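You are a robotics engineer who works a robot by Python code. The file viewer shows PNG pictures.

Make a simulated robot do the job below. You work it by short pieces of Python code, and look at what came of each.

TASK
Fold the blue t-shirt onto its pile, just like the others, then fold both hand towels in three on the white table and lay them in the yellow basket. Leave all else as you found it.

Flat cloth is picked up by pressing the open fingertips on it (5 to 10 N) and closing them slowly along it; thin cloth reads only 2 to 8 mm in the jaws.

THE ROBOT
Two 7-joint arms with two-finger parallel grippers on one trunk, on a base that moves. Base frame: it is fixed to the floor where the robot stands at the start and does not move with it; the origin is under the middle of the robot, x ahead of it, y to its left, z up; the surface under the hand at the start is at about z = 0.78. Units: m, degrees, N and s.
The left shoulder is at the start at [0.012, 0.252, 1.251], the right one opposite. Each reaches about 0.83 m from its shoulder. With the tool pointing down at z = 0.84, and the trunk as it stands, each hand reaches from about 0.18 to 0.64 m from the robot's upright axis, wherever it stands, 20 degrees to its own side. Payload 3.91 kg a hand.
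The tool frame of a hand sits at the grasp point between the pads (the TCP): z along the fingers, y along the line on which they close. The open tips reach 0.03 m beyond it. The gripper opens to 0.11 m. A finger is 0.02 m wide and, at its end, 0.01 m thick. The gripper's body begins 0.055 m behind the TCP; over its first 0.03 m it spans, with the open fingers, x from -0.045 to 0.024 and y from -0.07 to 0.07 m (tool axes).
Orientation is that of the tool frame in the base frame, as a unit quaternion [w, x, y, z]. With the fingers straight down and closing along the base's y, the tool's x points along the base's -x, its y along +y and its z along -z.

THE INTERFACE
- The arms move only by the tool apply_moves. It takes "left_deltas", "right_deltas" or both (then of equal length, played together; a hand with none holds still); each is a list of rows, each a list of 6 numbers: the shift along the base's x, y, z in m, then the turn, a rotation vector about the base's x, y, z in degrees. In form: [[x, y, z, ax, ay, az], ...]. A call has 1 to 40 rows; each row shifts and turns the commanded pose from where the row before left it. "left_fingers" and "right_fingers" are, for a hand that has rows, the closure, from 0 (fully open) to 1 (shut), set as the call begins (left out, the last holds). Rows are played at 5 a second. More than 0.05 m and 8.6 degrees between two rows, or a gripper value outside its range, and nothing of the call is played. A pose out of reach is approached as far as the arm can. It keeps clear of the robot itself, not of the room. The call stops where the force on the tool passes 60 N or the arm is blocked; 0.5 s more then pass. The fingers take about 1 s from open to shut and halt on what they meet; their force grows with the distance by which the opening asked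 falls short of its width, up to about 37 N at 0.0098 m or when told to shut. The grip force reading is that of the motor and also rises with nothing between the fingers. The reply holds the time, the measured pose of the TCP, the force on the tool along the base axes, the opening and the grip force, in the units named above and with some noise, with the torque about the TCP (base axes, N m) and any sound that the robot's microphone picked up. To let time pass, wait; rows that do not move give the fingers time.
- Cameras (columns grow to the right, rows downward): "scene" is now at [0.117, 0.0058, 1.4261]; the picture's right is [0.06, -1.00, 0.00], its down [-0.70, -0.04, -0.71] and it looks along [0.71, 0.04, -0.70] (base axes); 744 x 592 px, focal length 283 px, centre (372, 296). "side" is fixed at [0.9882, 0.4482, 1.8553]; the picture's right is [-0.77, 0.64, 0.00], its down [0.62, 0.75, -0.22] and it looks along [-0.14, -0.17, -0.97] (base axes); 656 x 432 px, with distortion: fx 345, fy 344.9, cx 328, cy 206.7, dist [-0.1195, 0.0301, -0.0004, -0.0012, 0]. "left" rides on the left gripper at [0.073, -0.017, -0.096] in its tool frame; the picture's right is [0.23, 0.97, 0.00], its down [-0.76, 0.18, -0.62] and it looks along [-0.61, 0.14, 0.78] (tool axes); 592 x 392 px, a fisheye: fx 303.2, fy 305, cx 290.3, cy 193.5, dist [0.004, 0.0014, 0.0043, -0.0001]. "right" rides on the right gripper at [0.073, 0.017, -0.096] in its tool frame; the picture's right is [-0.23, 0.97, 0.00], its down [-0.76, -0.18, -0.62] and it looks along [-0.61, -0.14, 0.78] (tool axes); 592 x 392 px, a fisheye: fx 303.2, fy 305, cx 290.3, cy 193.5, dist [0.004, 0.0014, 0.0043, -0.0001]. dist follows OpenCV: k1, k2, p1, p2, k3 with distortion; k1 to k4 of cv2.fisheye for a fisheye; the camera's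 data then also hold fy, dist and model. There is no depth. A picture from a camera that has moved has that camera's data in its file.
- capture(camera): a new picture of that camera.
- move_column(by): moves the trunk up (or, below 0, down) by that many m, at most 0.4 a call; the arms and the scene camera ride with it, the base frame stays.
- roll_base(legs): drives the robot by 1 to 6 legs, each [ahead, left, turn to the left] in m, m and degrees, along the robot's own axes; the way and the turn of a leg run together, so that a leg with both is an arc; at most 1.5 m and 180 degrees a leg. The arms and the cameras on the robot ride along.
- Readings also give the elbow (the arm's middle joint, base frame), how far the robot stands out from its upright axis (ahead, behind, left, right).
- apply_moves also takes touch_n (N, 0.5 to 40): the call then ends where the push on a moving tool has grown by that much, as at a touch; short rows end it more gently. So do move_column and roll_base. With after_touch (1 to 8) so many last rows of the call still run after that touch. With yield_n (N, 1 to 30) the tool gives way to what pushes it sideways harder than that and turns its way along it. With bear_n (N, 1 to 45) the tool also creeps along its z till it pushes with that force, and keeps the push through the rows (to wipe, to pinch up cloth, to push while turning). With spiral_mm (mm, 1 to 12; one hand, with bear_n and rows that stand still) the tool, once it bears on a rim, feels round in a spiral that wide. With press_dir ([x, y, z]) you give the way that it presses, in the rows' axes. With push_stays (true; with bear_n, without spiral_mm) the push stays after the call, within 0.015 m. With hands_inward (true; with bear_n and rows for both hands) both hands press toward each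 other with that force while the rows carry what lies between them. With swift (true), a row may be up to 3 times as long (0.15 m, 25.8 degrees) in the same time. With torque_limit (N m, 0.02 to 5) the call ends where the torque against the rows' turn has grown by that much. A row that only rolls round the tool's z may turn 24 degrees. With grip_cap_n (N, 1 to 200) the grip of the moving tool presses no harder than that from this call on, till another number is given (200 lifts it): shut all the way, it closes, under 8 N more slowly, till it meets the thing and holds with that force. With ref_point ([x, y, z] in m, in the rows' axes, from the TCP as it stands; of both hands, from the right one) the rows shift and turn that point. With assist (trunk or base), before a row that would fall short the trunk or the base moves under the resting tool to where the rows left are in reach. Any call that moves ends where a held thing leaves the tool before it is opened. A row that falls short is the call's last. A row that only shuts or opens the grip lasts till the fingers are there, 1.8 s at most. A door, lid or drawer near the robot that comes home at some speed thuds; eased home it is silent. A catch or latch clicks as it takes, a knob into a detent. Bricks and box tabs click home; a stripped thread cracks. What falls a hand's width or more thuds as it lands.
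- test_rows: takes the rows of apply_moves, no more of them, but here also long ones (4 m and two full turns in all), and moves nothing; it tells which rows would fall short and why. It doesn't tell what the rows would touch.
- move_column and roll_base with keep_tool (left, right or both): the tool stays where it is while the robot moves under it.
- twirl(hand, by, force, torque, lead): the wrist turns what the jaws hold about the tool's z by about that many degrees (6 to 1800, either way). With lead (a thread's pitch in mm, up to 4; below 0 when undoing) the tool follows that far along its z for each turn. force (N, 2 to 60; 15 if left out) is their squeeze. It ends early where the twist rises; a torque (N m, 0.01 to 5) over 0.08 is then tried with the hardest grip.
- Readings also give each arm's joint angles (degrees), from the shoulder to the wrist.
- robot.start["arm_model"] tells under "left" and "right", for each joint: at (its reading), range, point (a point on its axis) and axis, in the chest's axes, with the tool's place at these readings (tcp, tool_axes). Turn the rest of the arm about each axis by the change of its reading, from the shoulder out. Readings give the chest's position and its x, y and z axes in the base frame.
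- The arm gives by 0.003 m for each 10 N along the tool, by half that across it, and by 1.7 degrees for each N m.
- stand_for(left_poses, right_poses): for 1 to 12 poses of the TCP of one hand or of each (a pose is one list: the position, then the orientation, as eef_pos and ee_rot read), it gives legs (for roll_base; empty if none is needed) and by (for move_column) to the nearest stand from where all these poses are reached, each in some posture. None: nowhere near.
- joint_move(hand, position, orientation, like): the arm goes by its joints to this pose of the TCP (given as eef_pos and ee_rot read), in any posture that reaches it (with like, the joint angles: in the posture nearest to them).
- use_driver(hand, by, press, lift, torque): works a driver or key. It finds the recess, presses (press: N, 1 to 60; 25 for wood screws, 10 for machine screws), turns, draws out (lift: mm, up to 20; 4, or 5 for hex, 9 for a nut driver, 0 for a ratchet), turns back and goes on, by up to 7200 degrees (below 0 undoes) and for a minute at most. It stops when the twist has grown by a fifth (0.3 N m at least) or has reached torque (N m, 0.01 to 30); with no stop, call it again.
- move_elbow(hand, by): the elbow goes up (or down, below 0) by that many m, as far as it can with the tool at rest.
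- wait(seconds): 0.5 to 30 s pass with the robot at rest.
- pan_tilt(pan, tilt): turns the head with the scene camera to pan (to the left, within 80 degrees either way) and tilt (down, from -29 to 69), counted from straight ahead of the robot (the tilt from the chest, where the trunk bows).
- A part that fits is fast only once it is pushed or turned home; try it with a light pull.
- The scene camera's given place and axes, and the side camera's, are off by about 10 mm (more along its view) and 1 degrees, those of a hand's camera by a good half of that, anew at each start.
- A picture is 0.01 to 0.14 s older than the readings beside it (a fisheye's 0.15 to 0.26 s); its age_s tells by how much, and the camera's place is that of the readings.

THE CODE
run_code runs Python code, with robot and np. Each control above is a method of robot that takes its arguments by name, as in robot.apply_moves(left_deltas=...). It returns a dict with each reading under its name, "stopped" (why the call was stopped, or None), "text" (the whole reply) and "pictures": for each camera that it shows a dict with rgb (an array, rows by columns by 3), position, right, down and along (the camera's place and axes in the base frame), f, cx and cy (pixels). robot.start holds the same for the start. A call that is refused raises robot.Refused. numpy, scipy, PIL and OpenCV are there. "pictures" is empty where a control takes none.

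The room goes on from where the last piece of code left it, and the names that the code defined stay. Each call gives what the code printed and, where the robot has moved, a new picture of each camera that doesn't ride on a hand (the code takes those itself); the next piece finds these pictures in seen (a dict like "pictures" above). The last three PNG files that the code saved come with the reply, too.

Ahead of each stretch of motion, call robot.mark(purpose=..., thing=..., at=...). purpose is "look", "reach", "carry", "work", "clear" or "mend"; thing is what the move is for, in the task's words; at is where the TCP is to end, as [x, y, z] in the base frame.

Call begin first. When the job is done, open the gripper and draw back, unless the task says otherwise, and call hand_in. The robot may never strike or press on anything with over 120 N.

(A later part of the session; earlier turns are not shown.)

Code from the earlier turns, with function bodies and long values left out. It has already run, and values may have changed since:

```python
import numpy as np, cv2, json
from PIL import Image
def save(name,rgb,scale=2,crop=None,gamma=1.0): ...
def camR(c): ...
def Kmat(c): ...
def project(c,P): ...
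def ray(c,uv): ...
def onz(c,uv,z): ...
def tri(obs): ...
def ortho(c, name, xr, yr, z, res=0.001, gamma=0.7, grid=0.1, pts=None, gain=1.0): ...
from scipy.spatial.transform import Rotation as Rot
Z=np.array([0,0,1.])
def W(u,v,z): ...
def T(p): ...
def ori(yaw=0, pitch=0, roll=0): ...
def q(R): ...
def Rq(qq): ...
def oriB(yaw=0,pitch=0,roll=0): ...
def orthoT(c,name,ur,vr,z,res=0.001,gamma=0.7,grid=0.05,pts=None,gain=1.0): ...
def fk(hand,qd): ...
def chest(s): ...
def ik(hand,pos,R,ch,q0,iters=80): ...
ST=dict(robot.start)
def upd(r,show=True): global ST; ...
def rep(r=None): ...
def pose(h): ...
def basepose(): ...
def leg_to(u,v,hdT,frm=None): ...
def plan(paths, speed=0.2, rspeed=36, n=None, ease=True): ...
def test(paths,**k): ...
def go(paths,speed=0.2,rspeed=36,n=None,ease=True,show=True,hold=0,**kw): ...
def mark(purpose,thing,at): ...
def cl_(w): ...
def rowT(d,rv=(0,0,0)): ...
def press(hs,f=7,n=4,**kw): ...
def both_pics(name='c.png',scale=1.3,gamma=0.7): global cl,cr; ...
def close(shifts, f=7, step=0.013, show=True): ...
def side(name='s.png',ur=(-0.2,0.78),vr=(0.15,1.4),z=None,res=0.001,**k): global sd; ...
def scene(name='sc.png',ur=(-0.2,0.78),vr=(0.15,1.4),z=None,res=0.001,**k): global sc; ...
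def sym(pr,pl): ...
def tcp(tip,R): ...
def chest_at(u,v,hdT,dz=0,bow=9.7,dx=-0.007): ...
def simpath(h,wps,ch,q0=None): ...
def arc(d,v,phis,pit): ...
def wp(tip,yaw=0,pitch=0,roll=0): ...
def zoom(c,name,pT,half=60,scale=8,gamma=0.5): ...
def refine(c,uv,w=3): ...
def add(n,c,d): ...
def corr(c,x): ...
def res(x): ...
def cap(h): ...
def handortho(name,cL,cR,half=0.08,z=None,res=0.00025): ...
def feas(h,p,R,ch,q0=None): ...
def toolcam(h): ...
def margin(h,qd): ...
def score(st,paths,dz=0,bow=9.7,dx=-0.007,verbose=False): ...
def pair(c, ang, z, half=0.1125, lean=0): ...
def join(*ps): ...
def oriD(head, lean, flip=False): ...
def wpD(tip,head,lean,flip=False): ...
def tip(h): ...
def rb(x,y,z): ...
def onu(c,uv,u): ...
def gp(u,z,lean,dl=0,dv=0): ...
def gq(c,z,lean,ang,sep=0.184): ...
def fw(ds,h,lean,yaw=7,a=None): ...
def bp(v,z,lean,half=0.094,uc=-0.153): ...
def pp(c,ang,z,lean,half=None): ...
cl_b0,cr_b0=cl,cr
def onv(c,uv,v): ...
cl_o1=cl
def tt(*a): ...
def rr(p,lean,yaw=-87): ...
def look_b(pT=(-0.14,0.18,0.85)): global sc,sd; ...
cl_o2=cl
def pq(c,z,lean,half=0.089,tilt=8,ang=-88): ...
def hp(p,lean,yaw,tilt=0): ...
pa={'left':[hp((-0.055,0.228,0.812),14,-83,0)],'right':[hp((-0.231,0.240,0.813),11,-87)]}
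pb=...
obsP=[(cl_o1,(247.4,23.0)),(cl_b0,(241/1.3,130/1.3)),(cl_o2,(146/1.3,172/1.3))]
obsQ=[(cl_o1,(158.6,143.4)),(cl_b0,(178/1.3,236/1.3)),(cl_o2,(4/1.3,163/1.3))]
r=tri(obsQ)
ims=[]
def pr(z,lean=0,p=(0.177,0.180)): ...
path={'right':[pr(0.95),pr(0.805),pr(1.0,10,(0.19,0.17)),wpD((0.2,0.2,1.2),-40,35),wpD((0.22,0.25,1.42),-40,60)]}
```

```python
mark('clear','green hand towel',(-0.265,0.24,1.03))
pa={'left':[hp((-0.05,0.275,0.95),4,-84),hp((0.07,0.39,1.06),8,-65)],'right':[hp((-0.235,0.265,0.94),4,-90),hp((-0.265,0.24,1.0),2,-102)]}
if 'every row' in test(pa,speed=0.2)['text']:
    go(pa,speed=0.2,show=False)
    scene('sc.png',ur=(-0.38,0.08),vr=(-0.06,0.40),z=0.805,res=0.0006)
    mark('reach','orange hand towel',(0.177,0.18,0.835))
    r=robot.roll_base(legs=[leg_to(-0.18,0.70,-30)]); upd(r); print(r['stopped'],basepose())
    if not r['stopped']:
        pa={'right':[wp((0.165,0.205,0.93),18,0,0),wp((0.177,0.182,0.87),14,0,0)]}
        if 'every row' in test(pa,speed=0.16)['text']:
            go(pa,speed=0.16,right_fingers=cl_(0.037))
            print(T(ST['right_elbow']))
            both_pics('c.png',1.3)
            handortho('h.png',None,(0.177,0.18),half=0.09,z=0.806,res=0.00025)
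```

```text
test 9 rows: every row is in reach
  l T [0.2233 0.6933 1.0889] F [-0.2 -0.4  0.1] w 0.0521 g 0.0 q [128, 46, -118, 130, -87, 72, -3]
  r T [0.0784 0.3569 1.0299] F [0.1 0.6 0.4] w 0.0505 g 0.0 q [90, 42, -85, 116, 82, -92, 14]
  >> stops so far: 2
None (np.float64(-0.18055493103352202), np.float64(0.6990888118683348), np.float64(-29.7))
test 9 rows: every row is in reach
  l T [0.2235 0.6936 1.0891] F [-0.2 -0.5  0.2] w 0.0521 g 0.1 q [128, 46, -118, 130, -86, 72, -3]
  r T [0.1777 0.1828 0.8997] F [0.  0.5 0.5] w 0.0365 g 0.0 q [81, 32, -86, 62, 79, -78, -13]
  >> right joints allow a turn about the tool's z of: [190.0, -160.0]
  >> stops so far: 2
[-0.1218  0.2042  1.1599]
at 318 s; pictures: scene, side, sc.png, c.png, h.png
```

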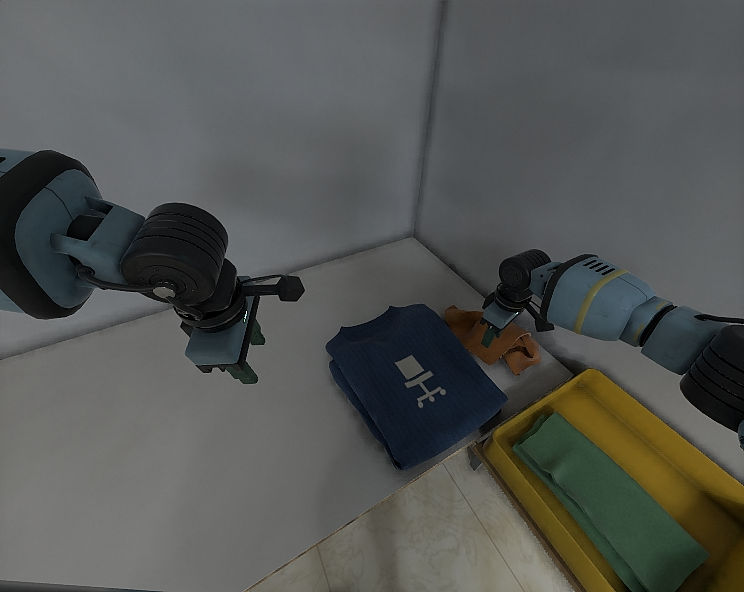

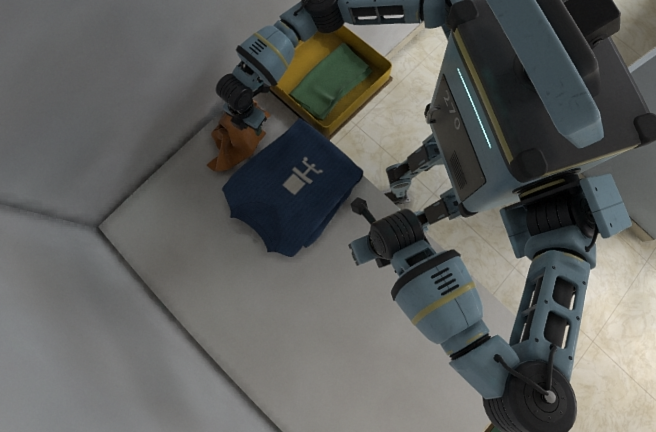

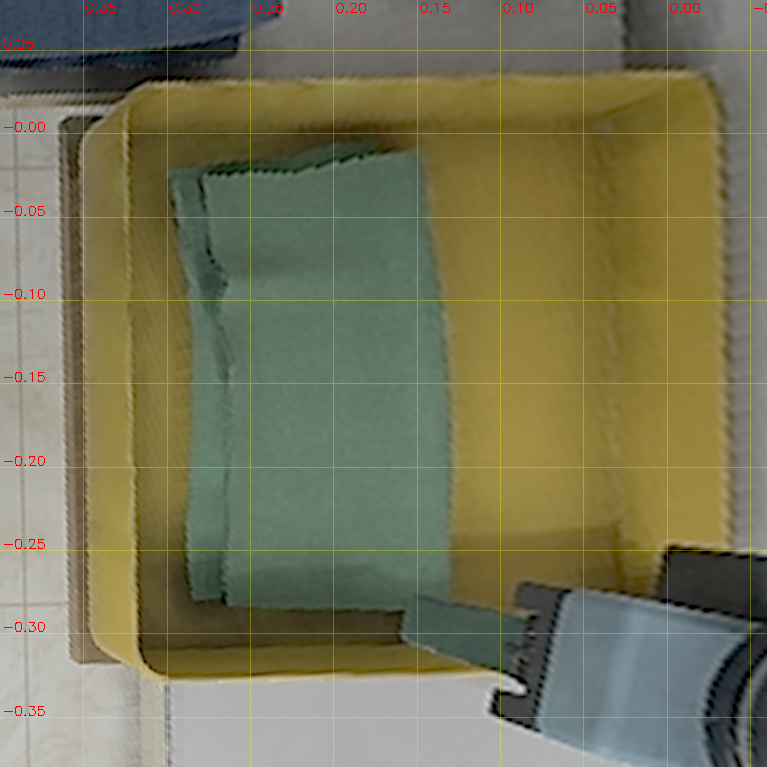

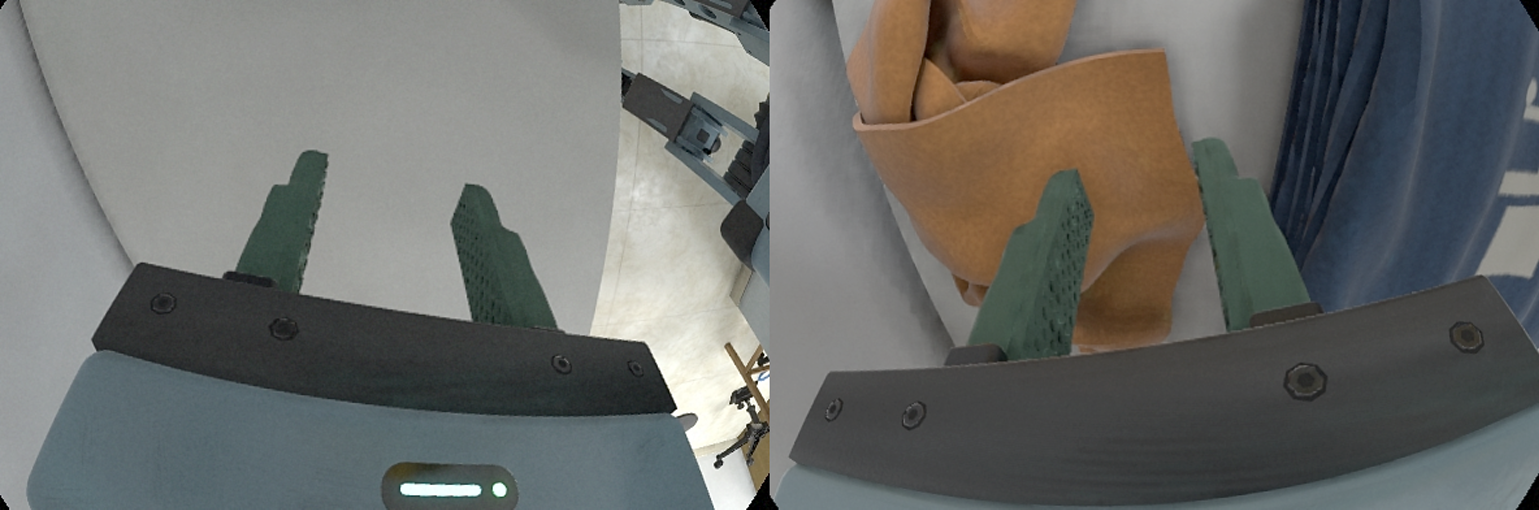

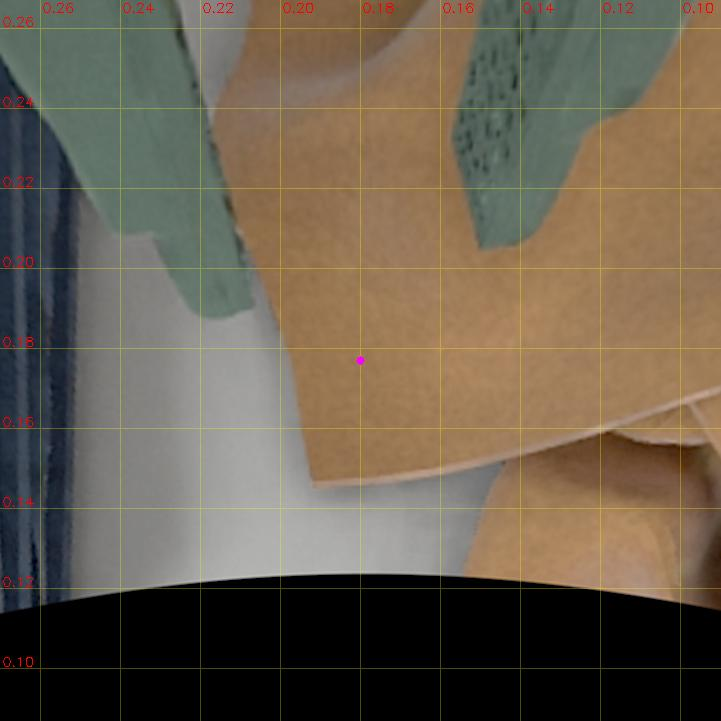

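```python
gP=np.array([0.1745,0.175])
go({'right':[wp((*gP,0.812),12)]},speed=0.07,right_fingers=cl_(0.034),show=True)
cr=cap('right'); a=cr['rgb'].copy()
press(['right'])
cr=cap('right'); b=cr['rgb'].copy()
handortho('h.png',None,gP,half=0.06,z=0.806,res=0.0002)
save('c.png',np.hstack([a,b]),1.3,gamma=0.7)
print(tip('right'))
```

```text
l T [0.2236 0.6936 1.0887] F [-0.3 -0.4 -0.1] w 0.0521 g 0.0 q [128, 46, -118, 130, -87, 72, -3]
  r T [0.1745 0.1744 0.8426] F [-0.4  0.7  1.1] w 0.0334 g 0.0 q [77, 28, -88, 53, 79, -71, -15]
  >> right joints allow a turn about the tool's z of: [190.0, -150.0]
  >> stops so far: 2
  l T [0.2234 0.6938 1.0889] F [-0.4 -0.4 -0.2] w 0.0521 g 0.2 q [128, 46, -118, 130, -87, 72, -3]
  r T [0.1744 0.1745 0.8377] F [-0.6  0.6  3.1] w 0.0334 g 0.0 q [76, 28, -88, 52, 79, -71, -15]
  >> right joints allow a turn about the tool's z of: [190.0, -150.0]
  >> stops so far: 2
[0.1744 0.1744 0.8077]
at 321 s; pictures: scene, side, h.png, c.png
```

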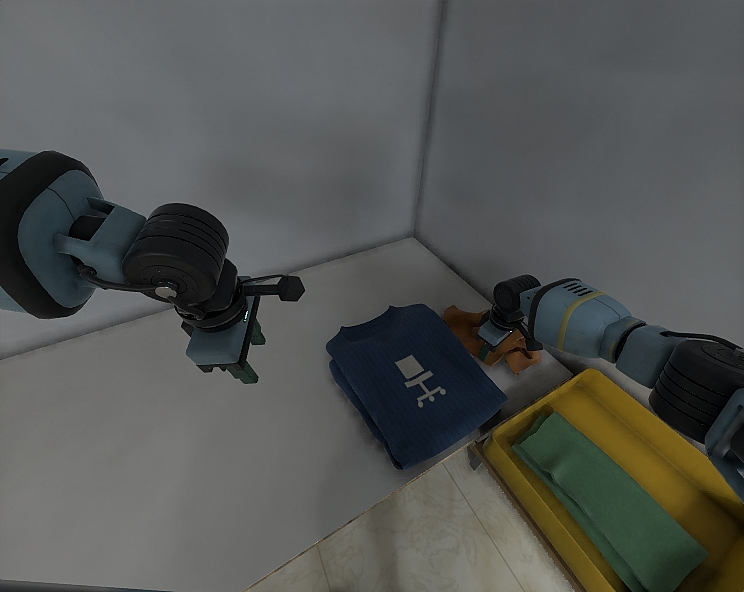

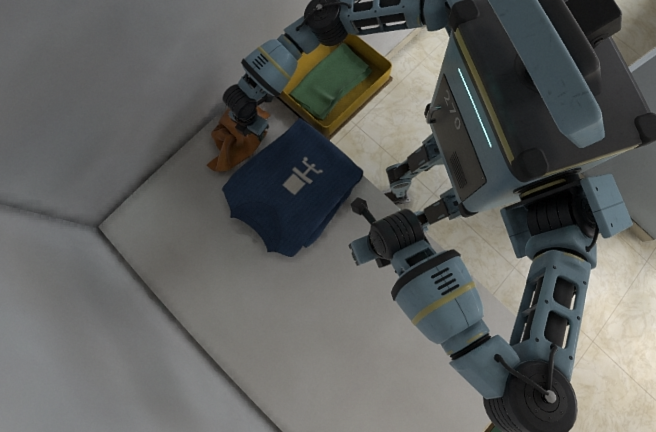

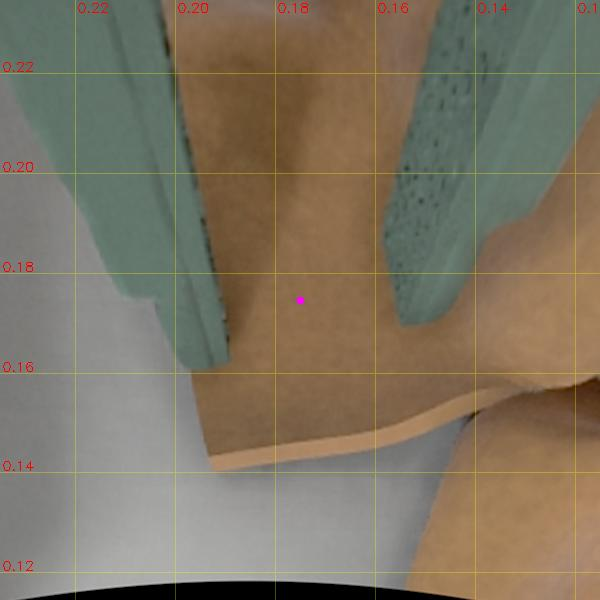

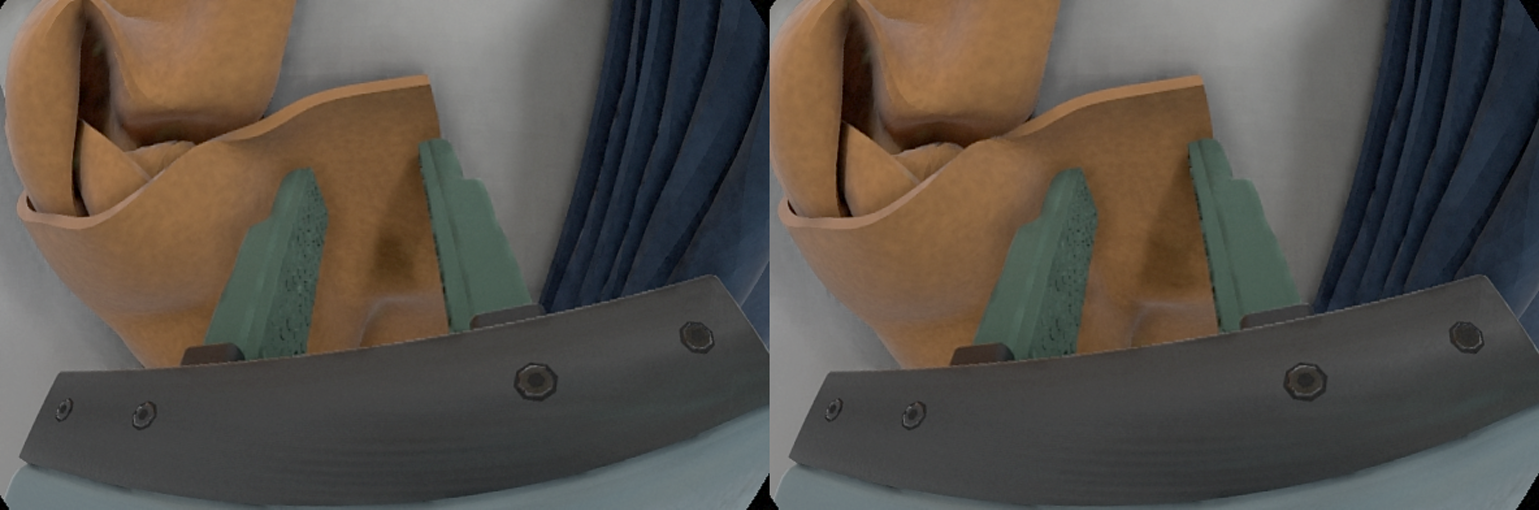

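```python
press(['right'],n=3)
close({'right':np.array([0.2,-0.98,0])*0.011},step=0.012)
cr=cap('right'); save('c.png',cr['rgb'],2,gamma=0.7); print(tip('right'))
```

```text
l T [0.2231 0.6938 1.089 ] F [-0.4 -0.3 -0.2] w 0.0521 g 0.1 q [128, 46, -118, 130, -87, 72, -3]
  r T [0.1745 0.1745 0.8362] F [-1.3  0.5  5.8] w 0.0334 g 0.0 q [76, 28, -88, 52, 79, -71, -16]
  >> right joints allow a turn about the tool's z of: [190.0, -150.0]
  >> stops so far: 2
1 322.9 [(0.0213, 5.6, 0.836)] None
2 323.4 [(0.0118, 6.3, 0.8361)] None
3 324.3 [(0.0, 6.7, 0.836)] None
  l T [0.2231 0.6939 1.089 ] F [-0.4 -0.2  0. ] w 0.0521 g 0.0 q [128, 46, -118, 130, -87, 72, -3]
  r T [0.177  0.1639 0.836 ] F [-0.9  1.4  6.7] w 0.0000 g 29.1 q [76, 27, -87, 48, 79, -70, -18]
  >> right joints allow a turn about the tool's z of: [190.0, -150.0]
  >> stops so far: 2
[0.1772 0.1638 0.806 ]
at 324 s; pictures: scene, side, c.png
```

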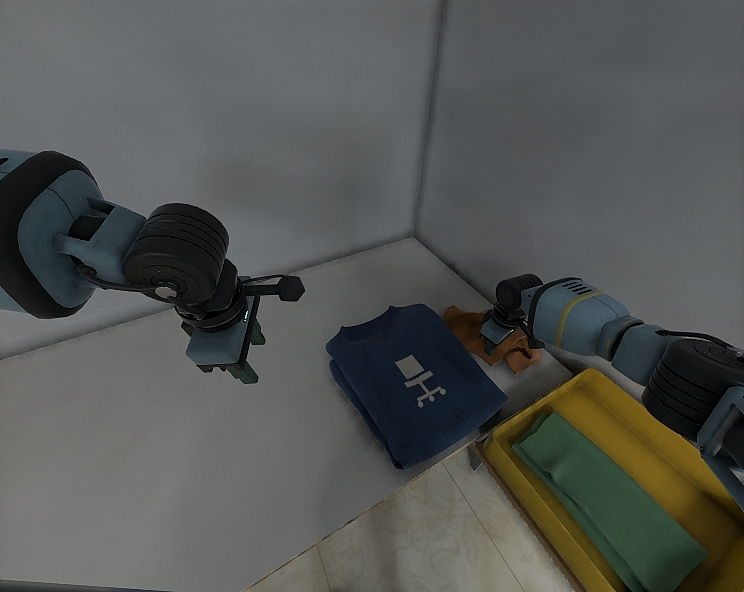

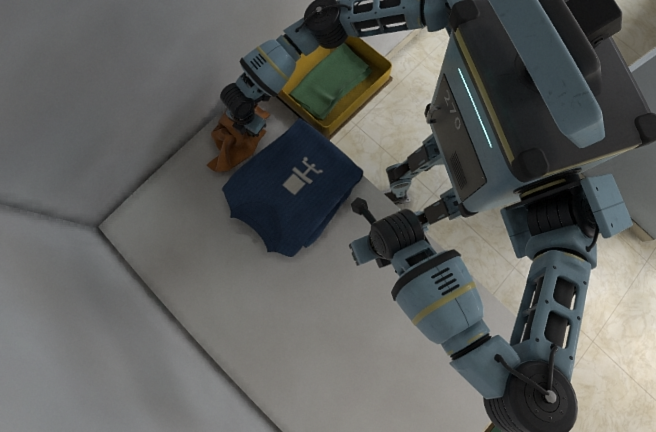

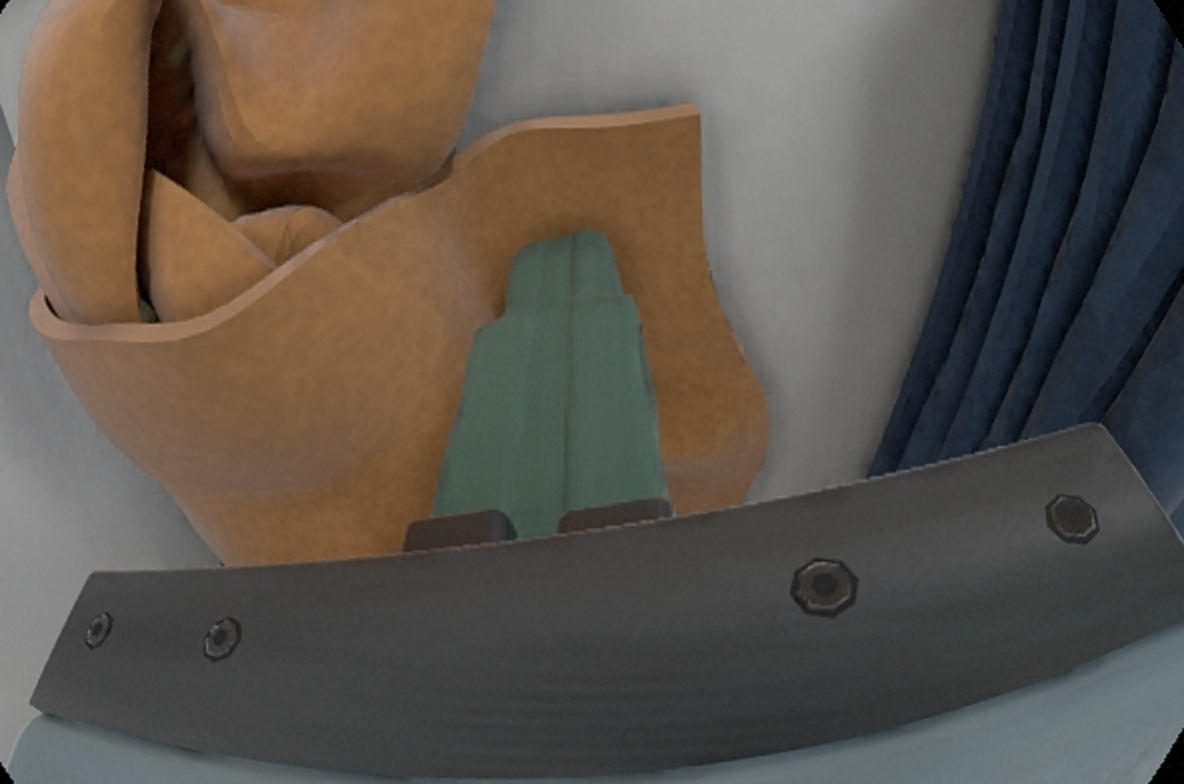

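```python
mark('mend','orange hand towel',(0.175,0.178,0.835))
go({'right':[wp((0.177,0.166,0.817),12,0,-1)]},speed=0.06,n=2,ease=False,show=False)
gP=np.array([0.1735,0.180])
go({'right':[wp((*gP,0.819),12,0,-5)]},n=2,ease=False,hold=1,right_fingers=cl_(0.046),show=False)
cr=cap('right'); a=cr['rgb'].copy()
handortho('h.png',None,gP,half=0.06,z=0.806,res=0.0002)
save('c.png',a,1.6,gamma=0.7); print(tip('right'),ST['right_width'])
```

```text
[0.1737 0.18   0.8193] 0.0464
at 326 s; pictures: scene, side, h.png, c.png
```

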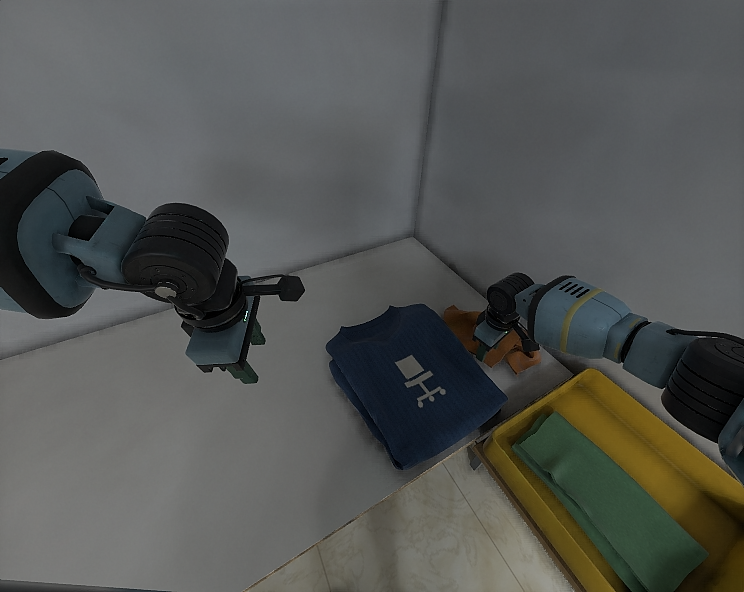

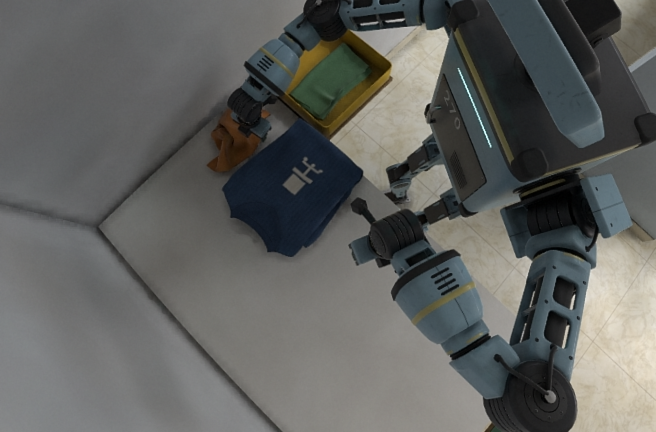

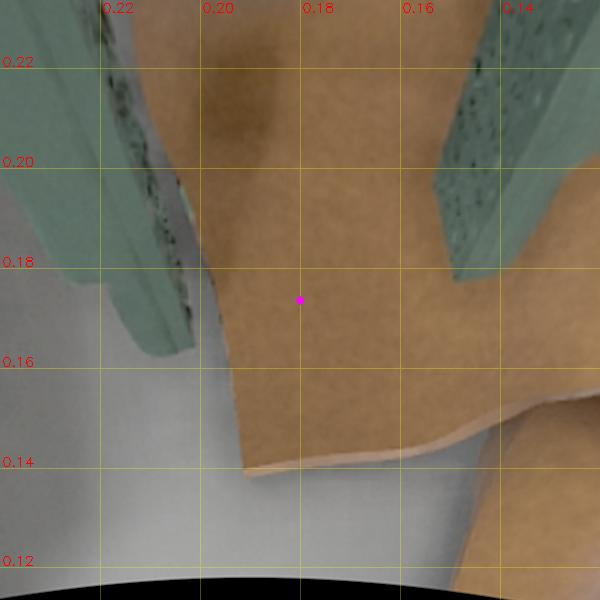

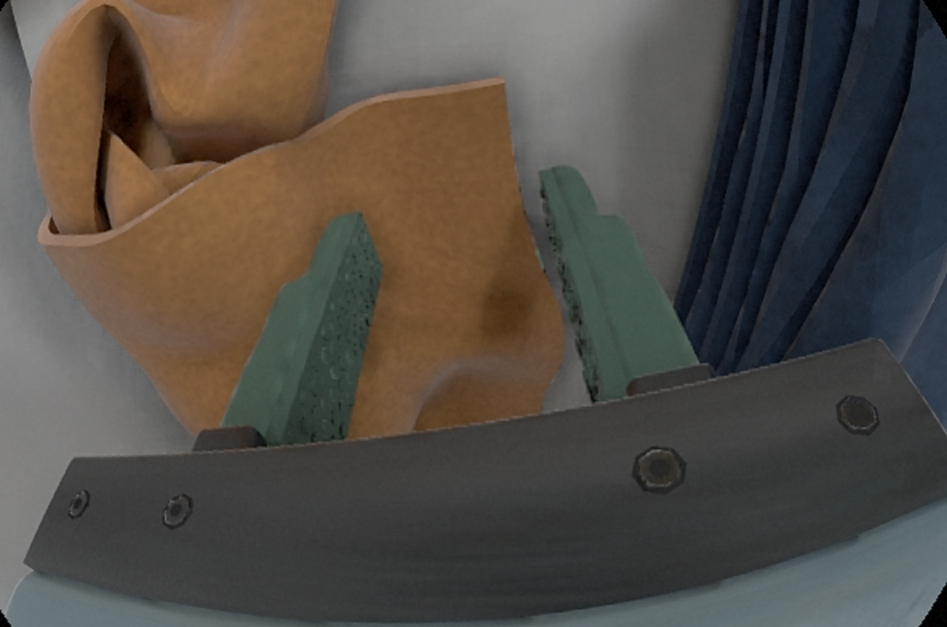

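```python
gP=np.array([0.168,0.177])
go({'right':[wp((*gP,0.807),11,0,-5)]},n=2,ease=False,show=False)
press(['right'],f=9,n=5)
cr=cap('right'); a=cr['rgb'].copy()
close({'right':np.array([0.19,-0.98,0])*0.014},f=9,step=0.012)
cr=cap('right'); save('c.png',np.hstack([a,cr['rgb']]),1.3,gamma=0.7); print(tip('right'))
```

```text
l T [0.2229 0.6939 1.0887] F [-0.4 -0.4  0.1] w 0.0521 g 0.0 q [128, 46, -118, 130, -87, 72, -3]
  r T [0.1687 0.1794 0.8347] F [-1.6 -0.1 10.6] w 0.0460 g 0.1 q [76, 29, -89, 58, 73, -71, -8]
  >> right joints allow a turn about the tool's z of: [180.0, -160.0]
  >> stops so far: 2
1 329.8 [(0.0331, 6.9, 0.8341)] None
2 330.5 [(0.0232, 8.9, 0.8342)] None
3 331.3 [(0.0106, 8.9, 0.8347)] None
4 332.2 [(0.0046, 10.2, 0.8346)] None
  l T [0.223  0.6942 1.0894] F [-0.4 -0.4  0.1] w 0.0521 g 0.0 q [128, 46, -118, 130, -87, 72, -3]
  r T [0.1718 0.1668 0.8346] F [-1.6  2.3 10.2] w 0.0046 g 37.5 q [76, 28, -89, 54, 73, -70, -11]
  >> right joints allow a turn about the tool's z of: [190.0, -160.0]
  >> stops so far: 2
[0.1717 0.1641 0.8047]
at 332 s; pictures: scene, side, c.png
```

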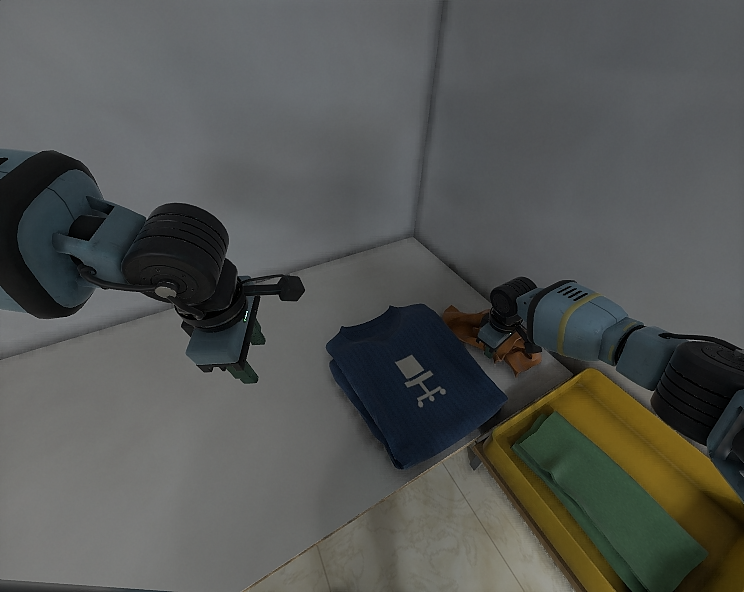

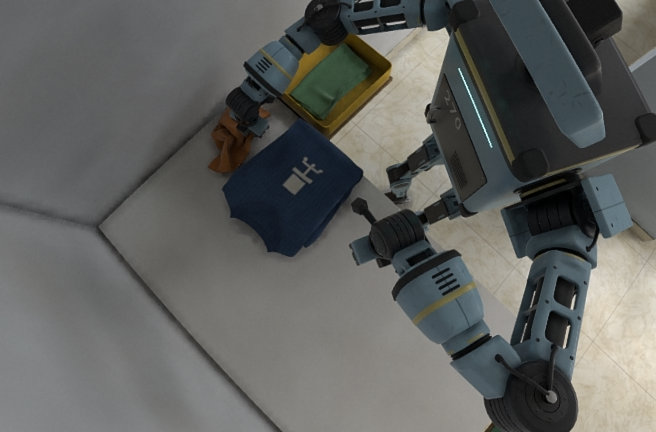

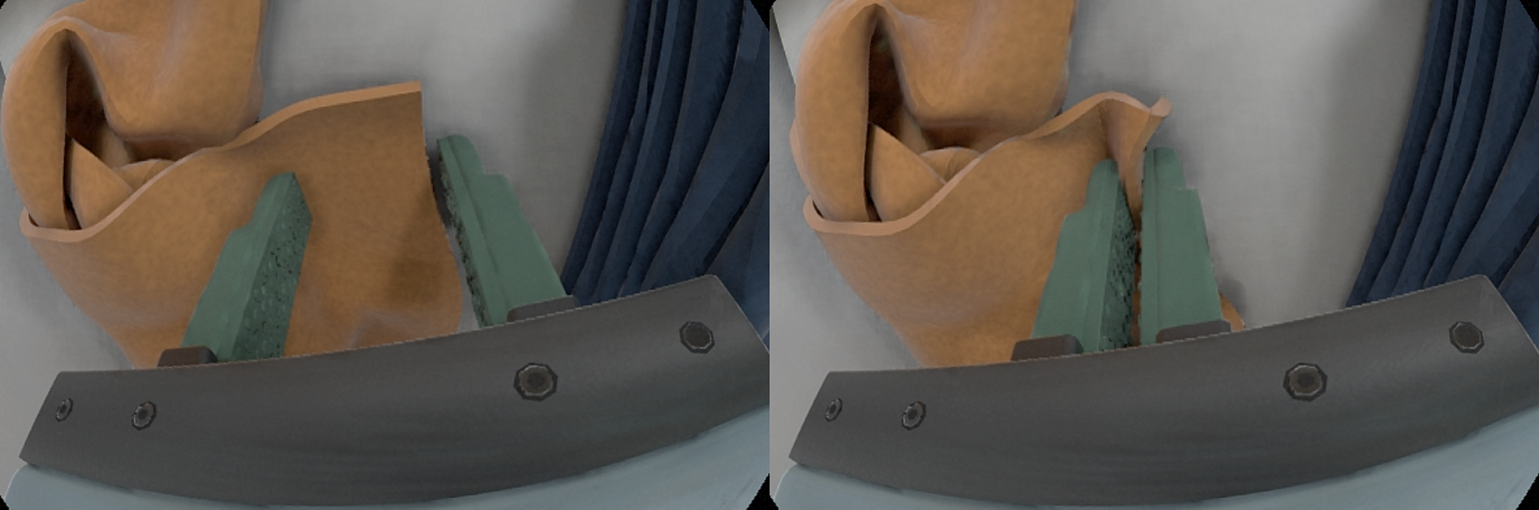

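```python
mark('carry','orange hand towel',(0.2,0.2,1.43))
def hq(p,hd,yaw,lean,roll=0):
    R=Rot.from_rotvec(Z*np.radians(hd))*ori(yaw,lean,roll); return (tcp(p,R),R)
pa={'right':[wp((0.175,0.16,0.88),12,0,-5),hq((0.19,0.15,1.05),-65,80,15),hq((0.20,0.16,1.25),-55,80,35),hq((0.20,0.19,1.41),-48,82,50)]}
r=test(pa,speed=0.18)
simpath('right',pa['right'],chest_at(*basepose()))
if 'every row' in r['text']:
    go(pa,speed=0.18,hold=1)
    print(T(ST['right_elbow']))
    both_pics('c.png',1.3)
```

```text
test 18 rows: every row is in reach
   r [0.175 0.163 0.91 ] [ 81.  33. -84.  64.  73. -80.  -9.] err 0.000 0.0 [-0.13  0.2   1.16]
   r [0.187 0.157 1.079] [102.  38. -92.  78.  77. -86.  -4.] err 0.000 0.0 [-0.14  0.18  1.26]
   r [0.19  0.174 1.275] [123.  39. -94.  87.  74. -91.  -9.] err 0.000 0.0 [-0.16  0.19  1.36]
   r [0.185 0.207 1.429] [135.  35. -88.  86.  71. -94. -19.] err 0.000 0.0 [-0.17  0.21  1.42]
  l T [0.2237 0.6933 1.0886] F [-0.2 -0.3  0. ] w 0.0521 g 0.1 q [128, 46, -118, 130, -86, 72, -3]
  r T [0.1839 0.2069 1.4246] F [-0.3  0.1 -0.5] w 0.0042 g 36.6 q [127, 35, -78, 86, 64, -99, -21]
  >> right joints allow a turn about the tool's z of: [200.0, -150.0]
  >> stops so far: 2
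[-0.1568  0.2042  1.3931]
at 337 s; pictures: scene, side, c.png
```

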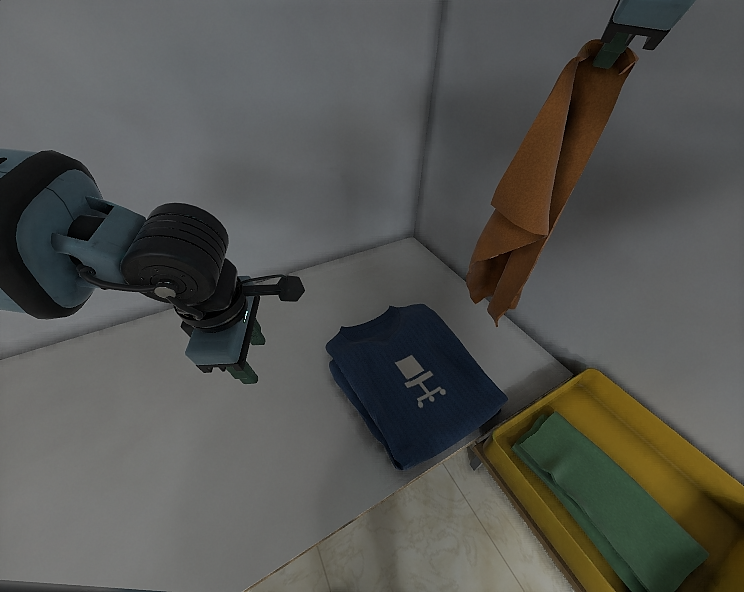

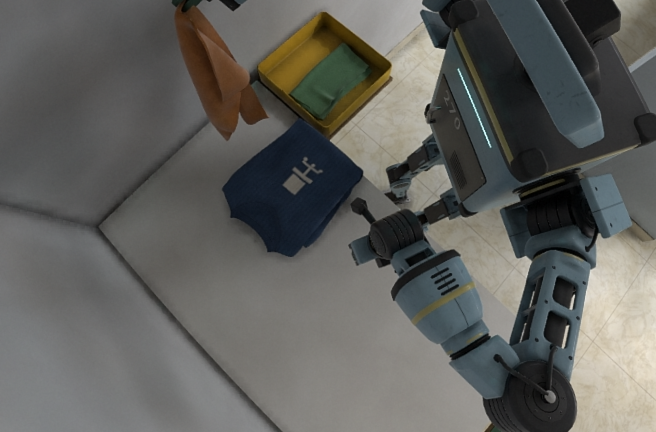

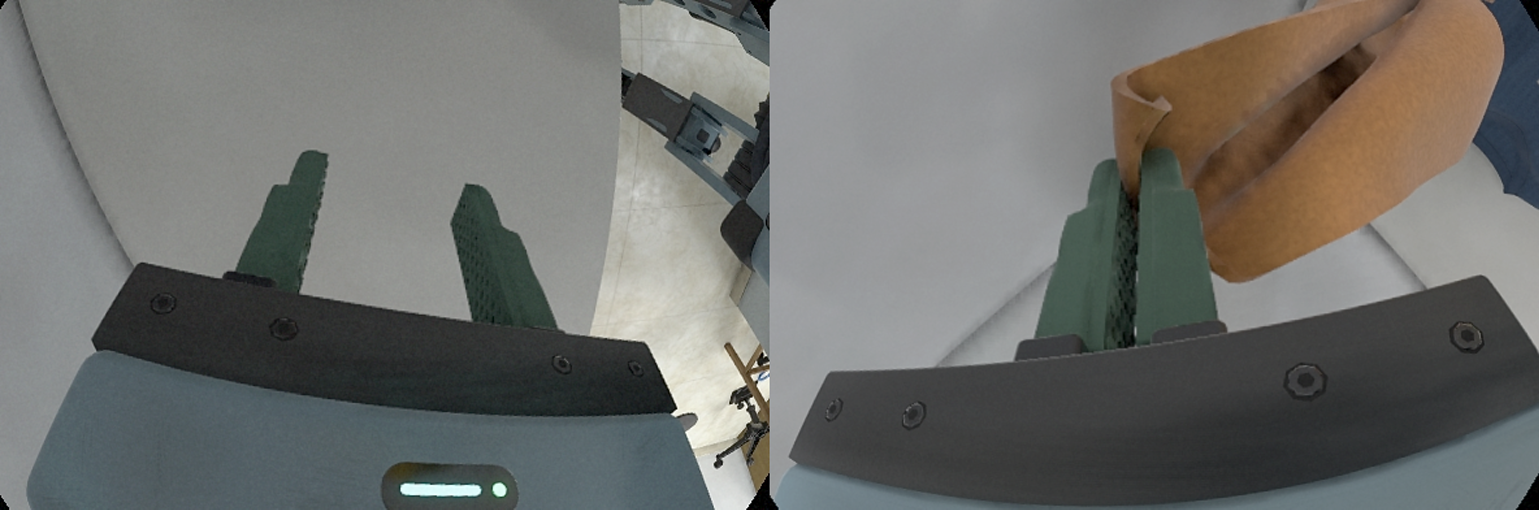

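```python
sc=cap('scene'); sd=cap('side')
a=zoom(sd,None,(0.2,0.19,1.1),half=80,scale=6)
b=zoom(sc,None,(0.2,0.19,1.14),half=160,scale=3)
Image.fromarray(np.hstack([a,b])).save('z.png')
```

```text
at 341 s; pictures: z.png
```

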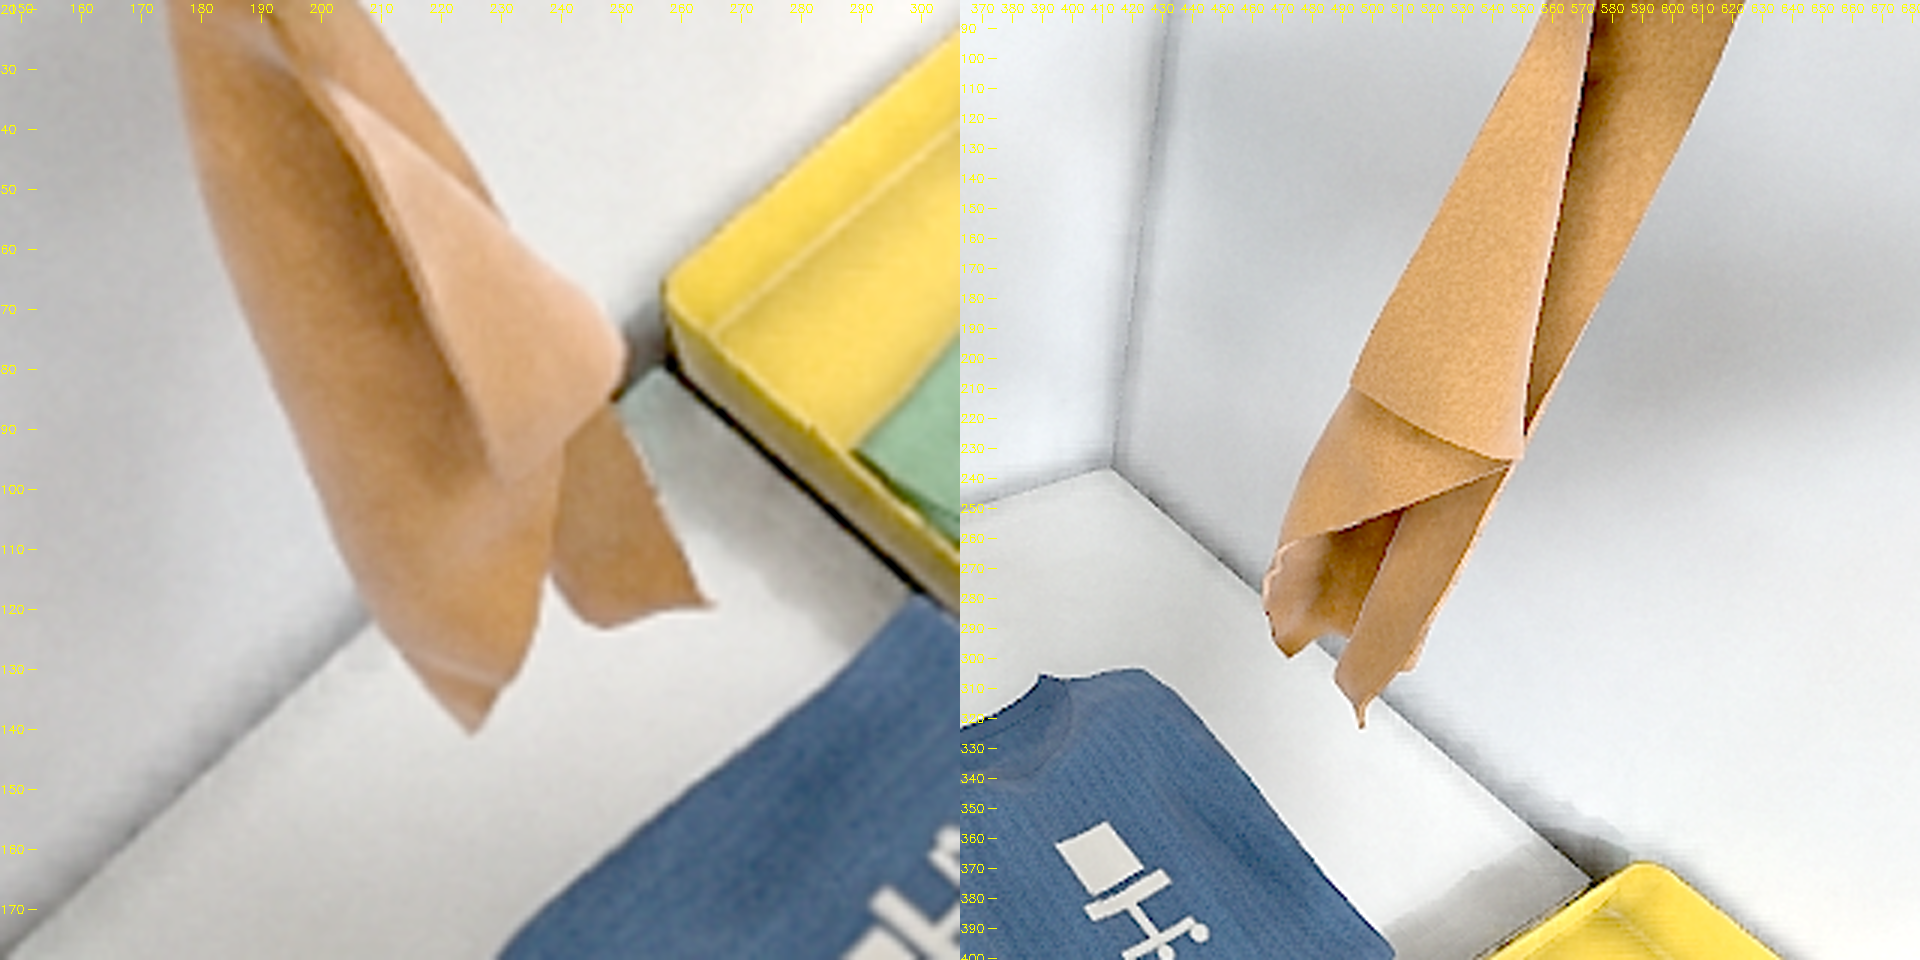

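```python
tp=tip('right'); print(tp)
for nm,a,b in(('diag',(225,141),(472,299)),('long',(265,119),(496,323)),('Q',(250.5,78),(549,233)),('fold',(230,98),(493,209))):
    r=tri([(sd,a),(sc,b)]); p=T(r[0]); print(nm,p.round(3),np.round(r[1],3),np.linalg.norm(p-tp).round(3))
```

```text
[0.1993 0.19   1.4052]
diag [0.267 0.182 0.928] [0.003 0.003] 0.482
long [0.148 0.243 0.989] [0.001 0.001] 0.423
Q [0.142 0.244 1.2  ] [0.008 0.008] 0.22
fold [0.218 0.272 1.216] [0.005 0.005] 0.207
at 341 s; pictures: none, as the robot has not moved
```

```python
ch=chest_at(-0.168,0.868,0)
QL=ST['left_joint angles'];QR=ST['right_joint angles']
print('right')
for p in((0.36,0.80,1.32),(0.36,0.70,1.32),(0.36,0.80,1.22),(0.36,0.70,1.22)):
  for hd,lean in((-18,50),(-45,50),(-60,45),(-30,30),(-50,30),(-70,30),(-60,15)):
    w=hq(p,hd,82,lean); qd,e,ea,el=ik('right',W(*w[0]),w[1],ch,QR); print(p,hd,lean,qd.round(0),'err %.3f %.1f'%(e,ea),T(el).round(2))
print('left')
for p in((0.30,0.82,1.12),(0.30,0.72,1.12),(0.30,0.82,1.02)):
  for hd in(30,10,-10,-30):
    w=wpD(p,hd,72,True)
    qd,e,ea,el=ik('left',W(*w[0]),w[1],ch,[40,20,-30,110,-90,30,0]); print(p,hd,qd.round(0),'err %.3f %.1f'%(e,ea),T(el).round(2))
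```

```text
right
(0.36, 0.8, 1.32) -18 50 [137.  15. -98.  95.  76. -94.  12.] err 0.000 0.0 [0.11 0.56 1.45]
(0.36, 0.8, 1.32) -45 50 [ 141.    0. -109.   76.   87. -104.   26.] err 0.000 0.0 [0.1  0.64 1.46]
(0.36, 0.8, 1.32) -60 45 [ 139.   -7. -112.   59.   95. -111.   29.] err 0.000 0.0 [0.11 0.68 1.45]
(0.36, 0.8, 1.32) -30 30 [137.   9. -99.  74.  96. -99.   8.] err 0.000 0.0 [0.11 0.59 1.45]
(0.36, 0.8, 1.32) -50 30 [ 138.    1. -104.   62.  100. -106.   20.] err 0.000 0.0 [0.11 0.64 1.45]
(0.36, 0.8, 1.32) -70 30 [ 136.   -8. -108.   45.  103. -114.   30.] err 0.000 0.1 [0.11 0.69 1.43]
(0.36, 0.8, 1.32) -60 15 [ 134.    0. -101.   48.  108. -110.   23.] err 0.000 0.0 [0.12 0.64 1.43]
(0.36, 0.7, 1.32) -18 50 [135.  32. -96. 106.  72. -94.   6.] err 0.000 0.0 [0.09 0.47 1.42]
(0.36, 0.7, 1.32) -45 50 [ 142.   17. -109.   91.   83. -103.   25.] err 0.000 0.0 [0.09 0.55 1.46]
(0.36, 0.7, 1.32) -60 45 [ 142.   10. -114.   77.   93. -107.   30.] err 0.000 0.0 [0.1  0.59 1.47]
(0.36, 0.7, 1.32) -30 30 [138.  24. -99.  85.  93. -99.   4.] err 0.000 0.0 [0.1  0.51 1.44]
(0.36, 0.7, 1.32) -50 30 [ 140.   17. -106.   76.   98. -104.   18.] err 0.000 0.0 [0.1  0.55 1.45]
(0.36, 0.7, 1.32) -70 30 [ 139.    9. -111.   64.  103. -110.   31.] err 0.000 0.0 [0.11 0.59 1.45]
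(0.36, 0.7, 1.32) -60 15 [ 137.   16. -103.   63.  108. -108.   20.] err 0.000 0.0 [0.11 0.55 1.44]
(0.36, 0.8, 1.22) -18 50 [ 128.   16. -103.  104.   67.  -92.   23.] err 0.000 0.0 [0.14 0.55 1.4 ]
(0.36, 0.8, 1.22) -45 50 [ 133.    1. -112.   86.   83. -101.   38.] err 0.000 0.0 [0.13 0.64 1.42]
(0.36, 0.8, 1.22) -60 45 [ 131.   -4. -113.   71.   92. -106.   41.] err 0.000 0.0 [0.13 0.67 1.41]
(0.36, 0.8, 1.22) -30 30 [ 129.   12. -101.   86.   89.  -94.   18.] err 0.000 0.0 [0.14 0.57 1.41]
(0.36, 0.8, 1.22) -50 30 [ 130.    5. -105.   75.   95.  -99.   32.] err 0.000 0.0 [0.14 0.62 1.41]
(0.36, 0.8, 1.22) -70 30 [ 129.   -2. -109.   62.  101. -106.   43.] err 0.000 0.0 [0.14 0.66 1.4 ]
(0.36, 0.8, 1.22) -60 15 [ 127.    7. -101.   66.  104. -101.   34.] err 0.000 0.0 [0.15 0.61 1.4 ]
(0.36, 0.7, 1.22) -18 50 [ 125.   34. -100.  115.   62.  -92.   16.] err 0.000 0.0 [0.11 0.46 1.37]
(0.36, 0.7, 1.22) -45 50 [ 134.   18. -113.  100.   77. -100.   37.] err 0.000 0.0 [0.12 0.54 1.42]
(0.36, 0.7, 1.22) -60 45 [ 134.   12. -115.   87.   88. -103.   42.] err 0.000 0.0 [0.13 0.57 1.43]
(0.36, 0.7, 1.22) -30 30 [ 128.   28. -101.   97.   86.  -94.   13.] err 0.000 0.0 [0.12 0.48 1.39]
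(0.36, 0.7, 1.22) -50 30 [ 131.   21. -106.   88.   91.  -98.   29.] err 0.000 0.0 [0.12 0.52 1.41]
(0.36, 0.7, 1.22) -70 30 [ 132.   14. -111.   77.   98. -104.   42.] err 0.000 0.0 [0.13 0.56 1.42]
(0.36, 0.7, 1.22) -60 15 [ 128.   22. -103.   78.  102. -100.   30.] err 0.000 0.0 [0.13 0.52 1.4 ]
left
(0.3, 0.82, 1.12) 30 [ 122.  -21. -119.   91. -117.  108.  137.] err 0.000 0.0 [0.13 0.98 1.35]
(0.3, 0.82, 1.12) 10 [ 122.  -11. -118.  108. -134.  101.  134.] err 0.000 0.0 [0.15 1.03 1.36]
(0.3, 0.82, 1.12) -10 [ 119.    3. -117.  121. -154.   90.  123.] err 0.000 0.0 [0.16 1.11 1.35]
(0.3, 0.82, 1.12) -30 [ 101.   23. -103.  127. -163.   72.   96.] err 0.026 8.3 [0.16 1.22 1.25]
(0.3, 0.72, 1.12) 30 [ 105.  -22. -107.   66. -137.  114.  120.] err 0.099 8.5 [0.14 0.97 1.27]
(0.3, 0.72, 1.12) 10 [ 114.  -22. -112.   87. -136.  102.  123.] err 0.013 1.3 [0.14 0.97 1.32]
(0.3, 0.72, 1.12) -10 [ 117.  -13. -114.  103. -148.   88.  121.] err 0.000 0.0 [0.15 1.02 1.34]
(0.3, 0.72, 1.12) -30 [ 112.    2. -111.  112. -163.   71.  110.] err 0.004 1.1 [0.17 1.1  1.31]
(0.3, 0.82, 1.02) 30 [ 104.  -22. -123.   84. -130.  111.  139.] err 0.000 0.0 [0.14 0.97 1.26]
(0.3, 0.82, 1.02) 10 [ 107.  -13. -125.  102. -146.  103.  136.] err 0.000 0.0 [0.16 1.02 1.27]
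(0.3, 0.82, 1.02) -10 [ 110.   -3. -129.  114. -163.   91.  133.] err 0.001 0.2 [0.17 1.08 1.29]
(0.3, 0.82, 1.02) -30 [  10.  -14.  -29.  122. -163.   57.   -9.] err 0.057 20.6 [-0.13  1.03  0.93]
at 341 s; pictures: none, as the robot has not moved
```

```python
mark('carry','orange hand towel to the free table area',(0.42,0.8,1.3))
r=robot.roll_base(legs=[leg_to(-0.168,0.868,0)]); upd(r); print(r['stopped'],basepose(),tip('left'),tip('right'))
if not r['stopped']:
    pa={'right':[hq((0.415,0.72,1.385),-32,82,42),hq((0.42,0.80,1.275),-52,82,28)],
        'left':[wpD((0.2,1.0,1.06),-45,30,True),wpD((0.24,0.91,1.05),-15,55,True)]}
    if 'every row' in test(pa,speed=0.12,rspeed=30)['text']:
        go(pa,speed=0.12,rspeed=30,hold=2)
        both_pics('c.png',1.3)
        sc=cap('scene'); sd=cap('side')
        a=zoom(sd,None,(0.4,0.8,1.05),half=96,scale=5)
        b=zoom(sc,None,(0.4,0.8,1.05),half=160,scale=3)
        Image.fromarray(np.hstack([a,b])).save('z.png')
```

```text
l T [0.1848 1.0687 1.0887] F [-0.1 -0.4  0.1] w 0.0521 g 0.1 q [128, 46, -118, 130, -86, 72, -3]
  r T [0.3941 0.6271 1.4246] F [-0.2 -0.3 -0.3] w 0.0042 g 37.2 q [127, 35, -78, 86, 64, -99, -21]
  >> stops so far: 2
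None (np.float64(-0.16557321661048063), np.float64(0.8721832318620089), np.float64(0.5)) [0.1889 1.0692 1.059 ] [0.416  0.6201 1.4053]
test 16 rows: every row is in reach
  l T [0.2169 0.9163 1.0679] F [-0.7 -0.4 -0.3] w 0.0521 g 0.0 q [102, 25, -109, 137, -156, 88, 106]
  r T [0.4105 0.8106 1.3015] F [-0.1 -0.3 -0.2] w 0.0042 g 37.0 q [123, -3, -91, 45, 80, -109, 12]
  >> left joints allow a turn about the tool's z of: [150.0, -90.0]
  >> right joints allow a turn about the tool's z of: [160.0, -180.0]
  >> stops so far: 2
at 350 s; pictures: scene, side, c.png, z.png
```

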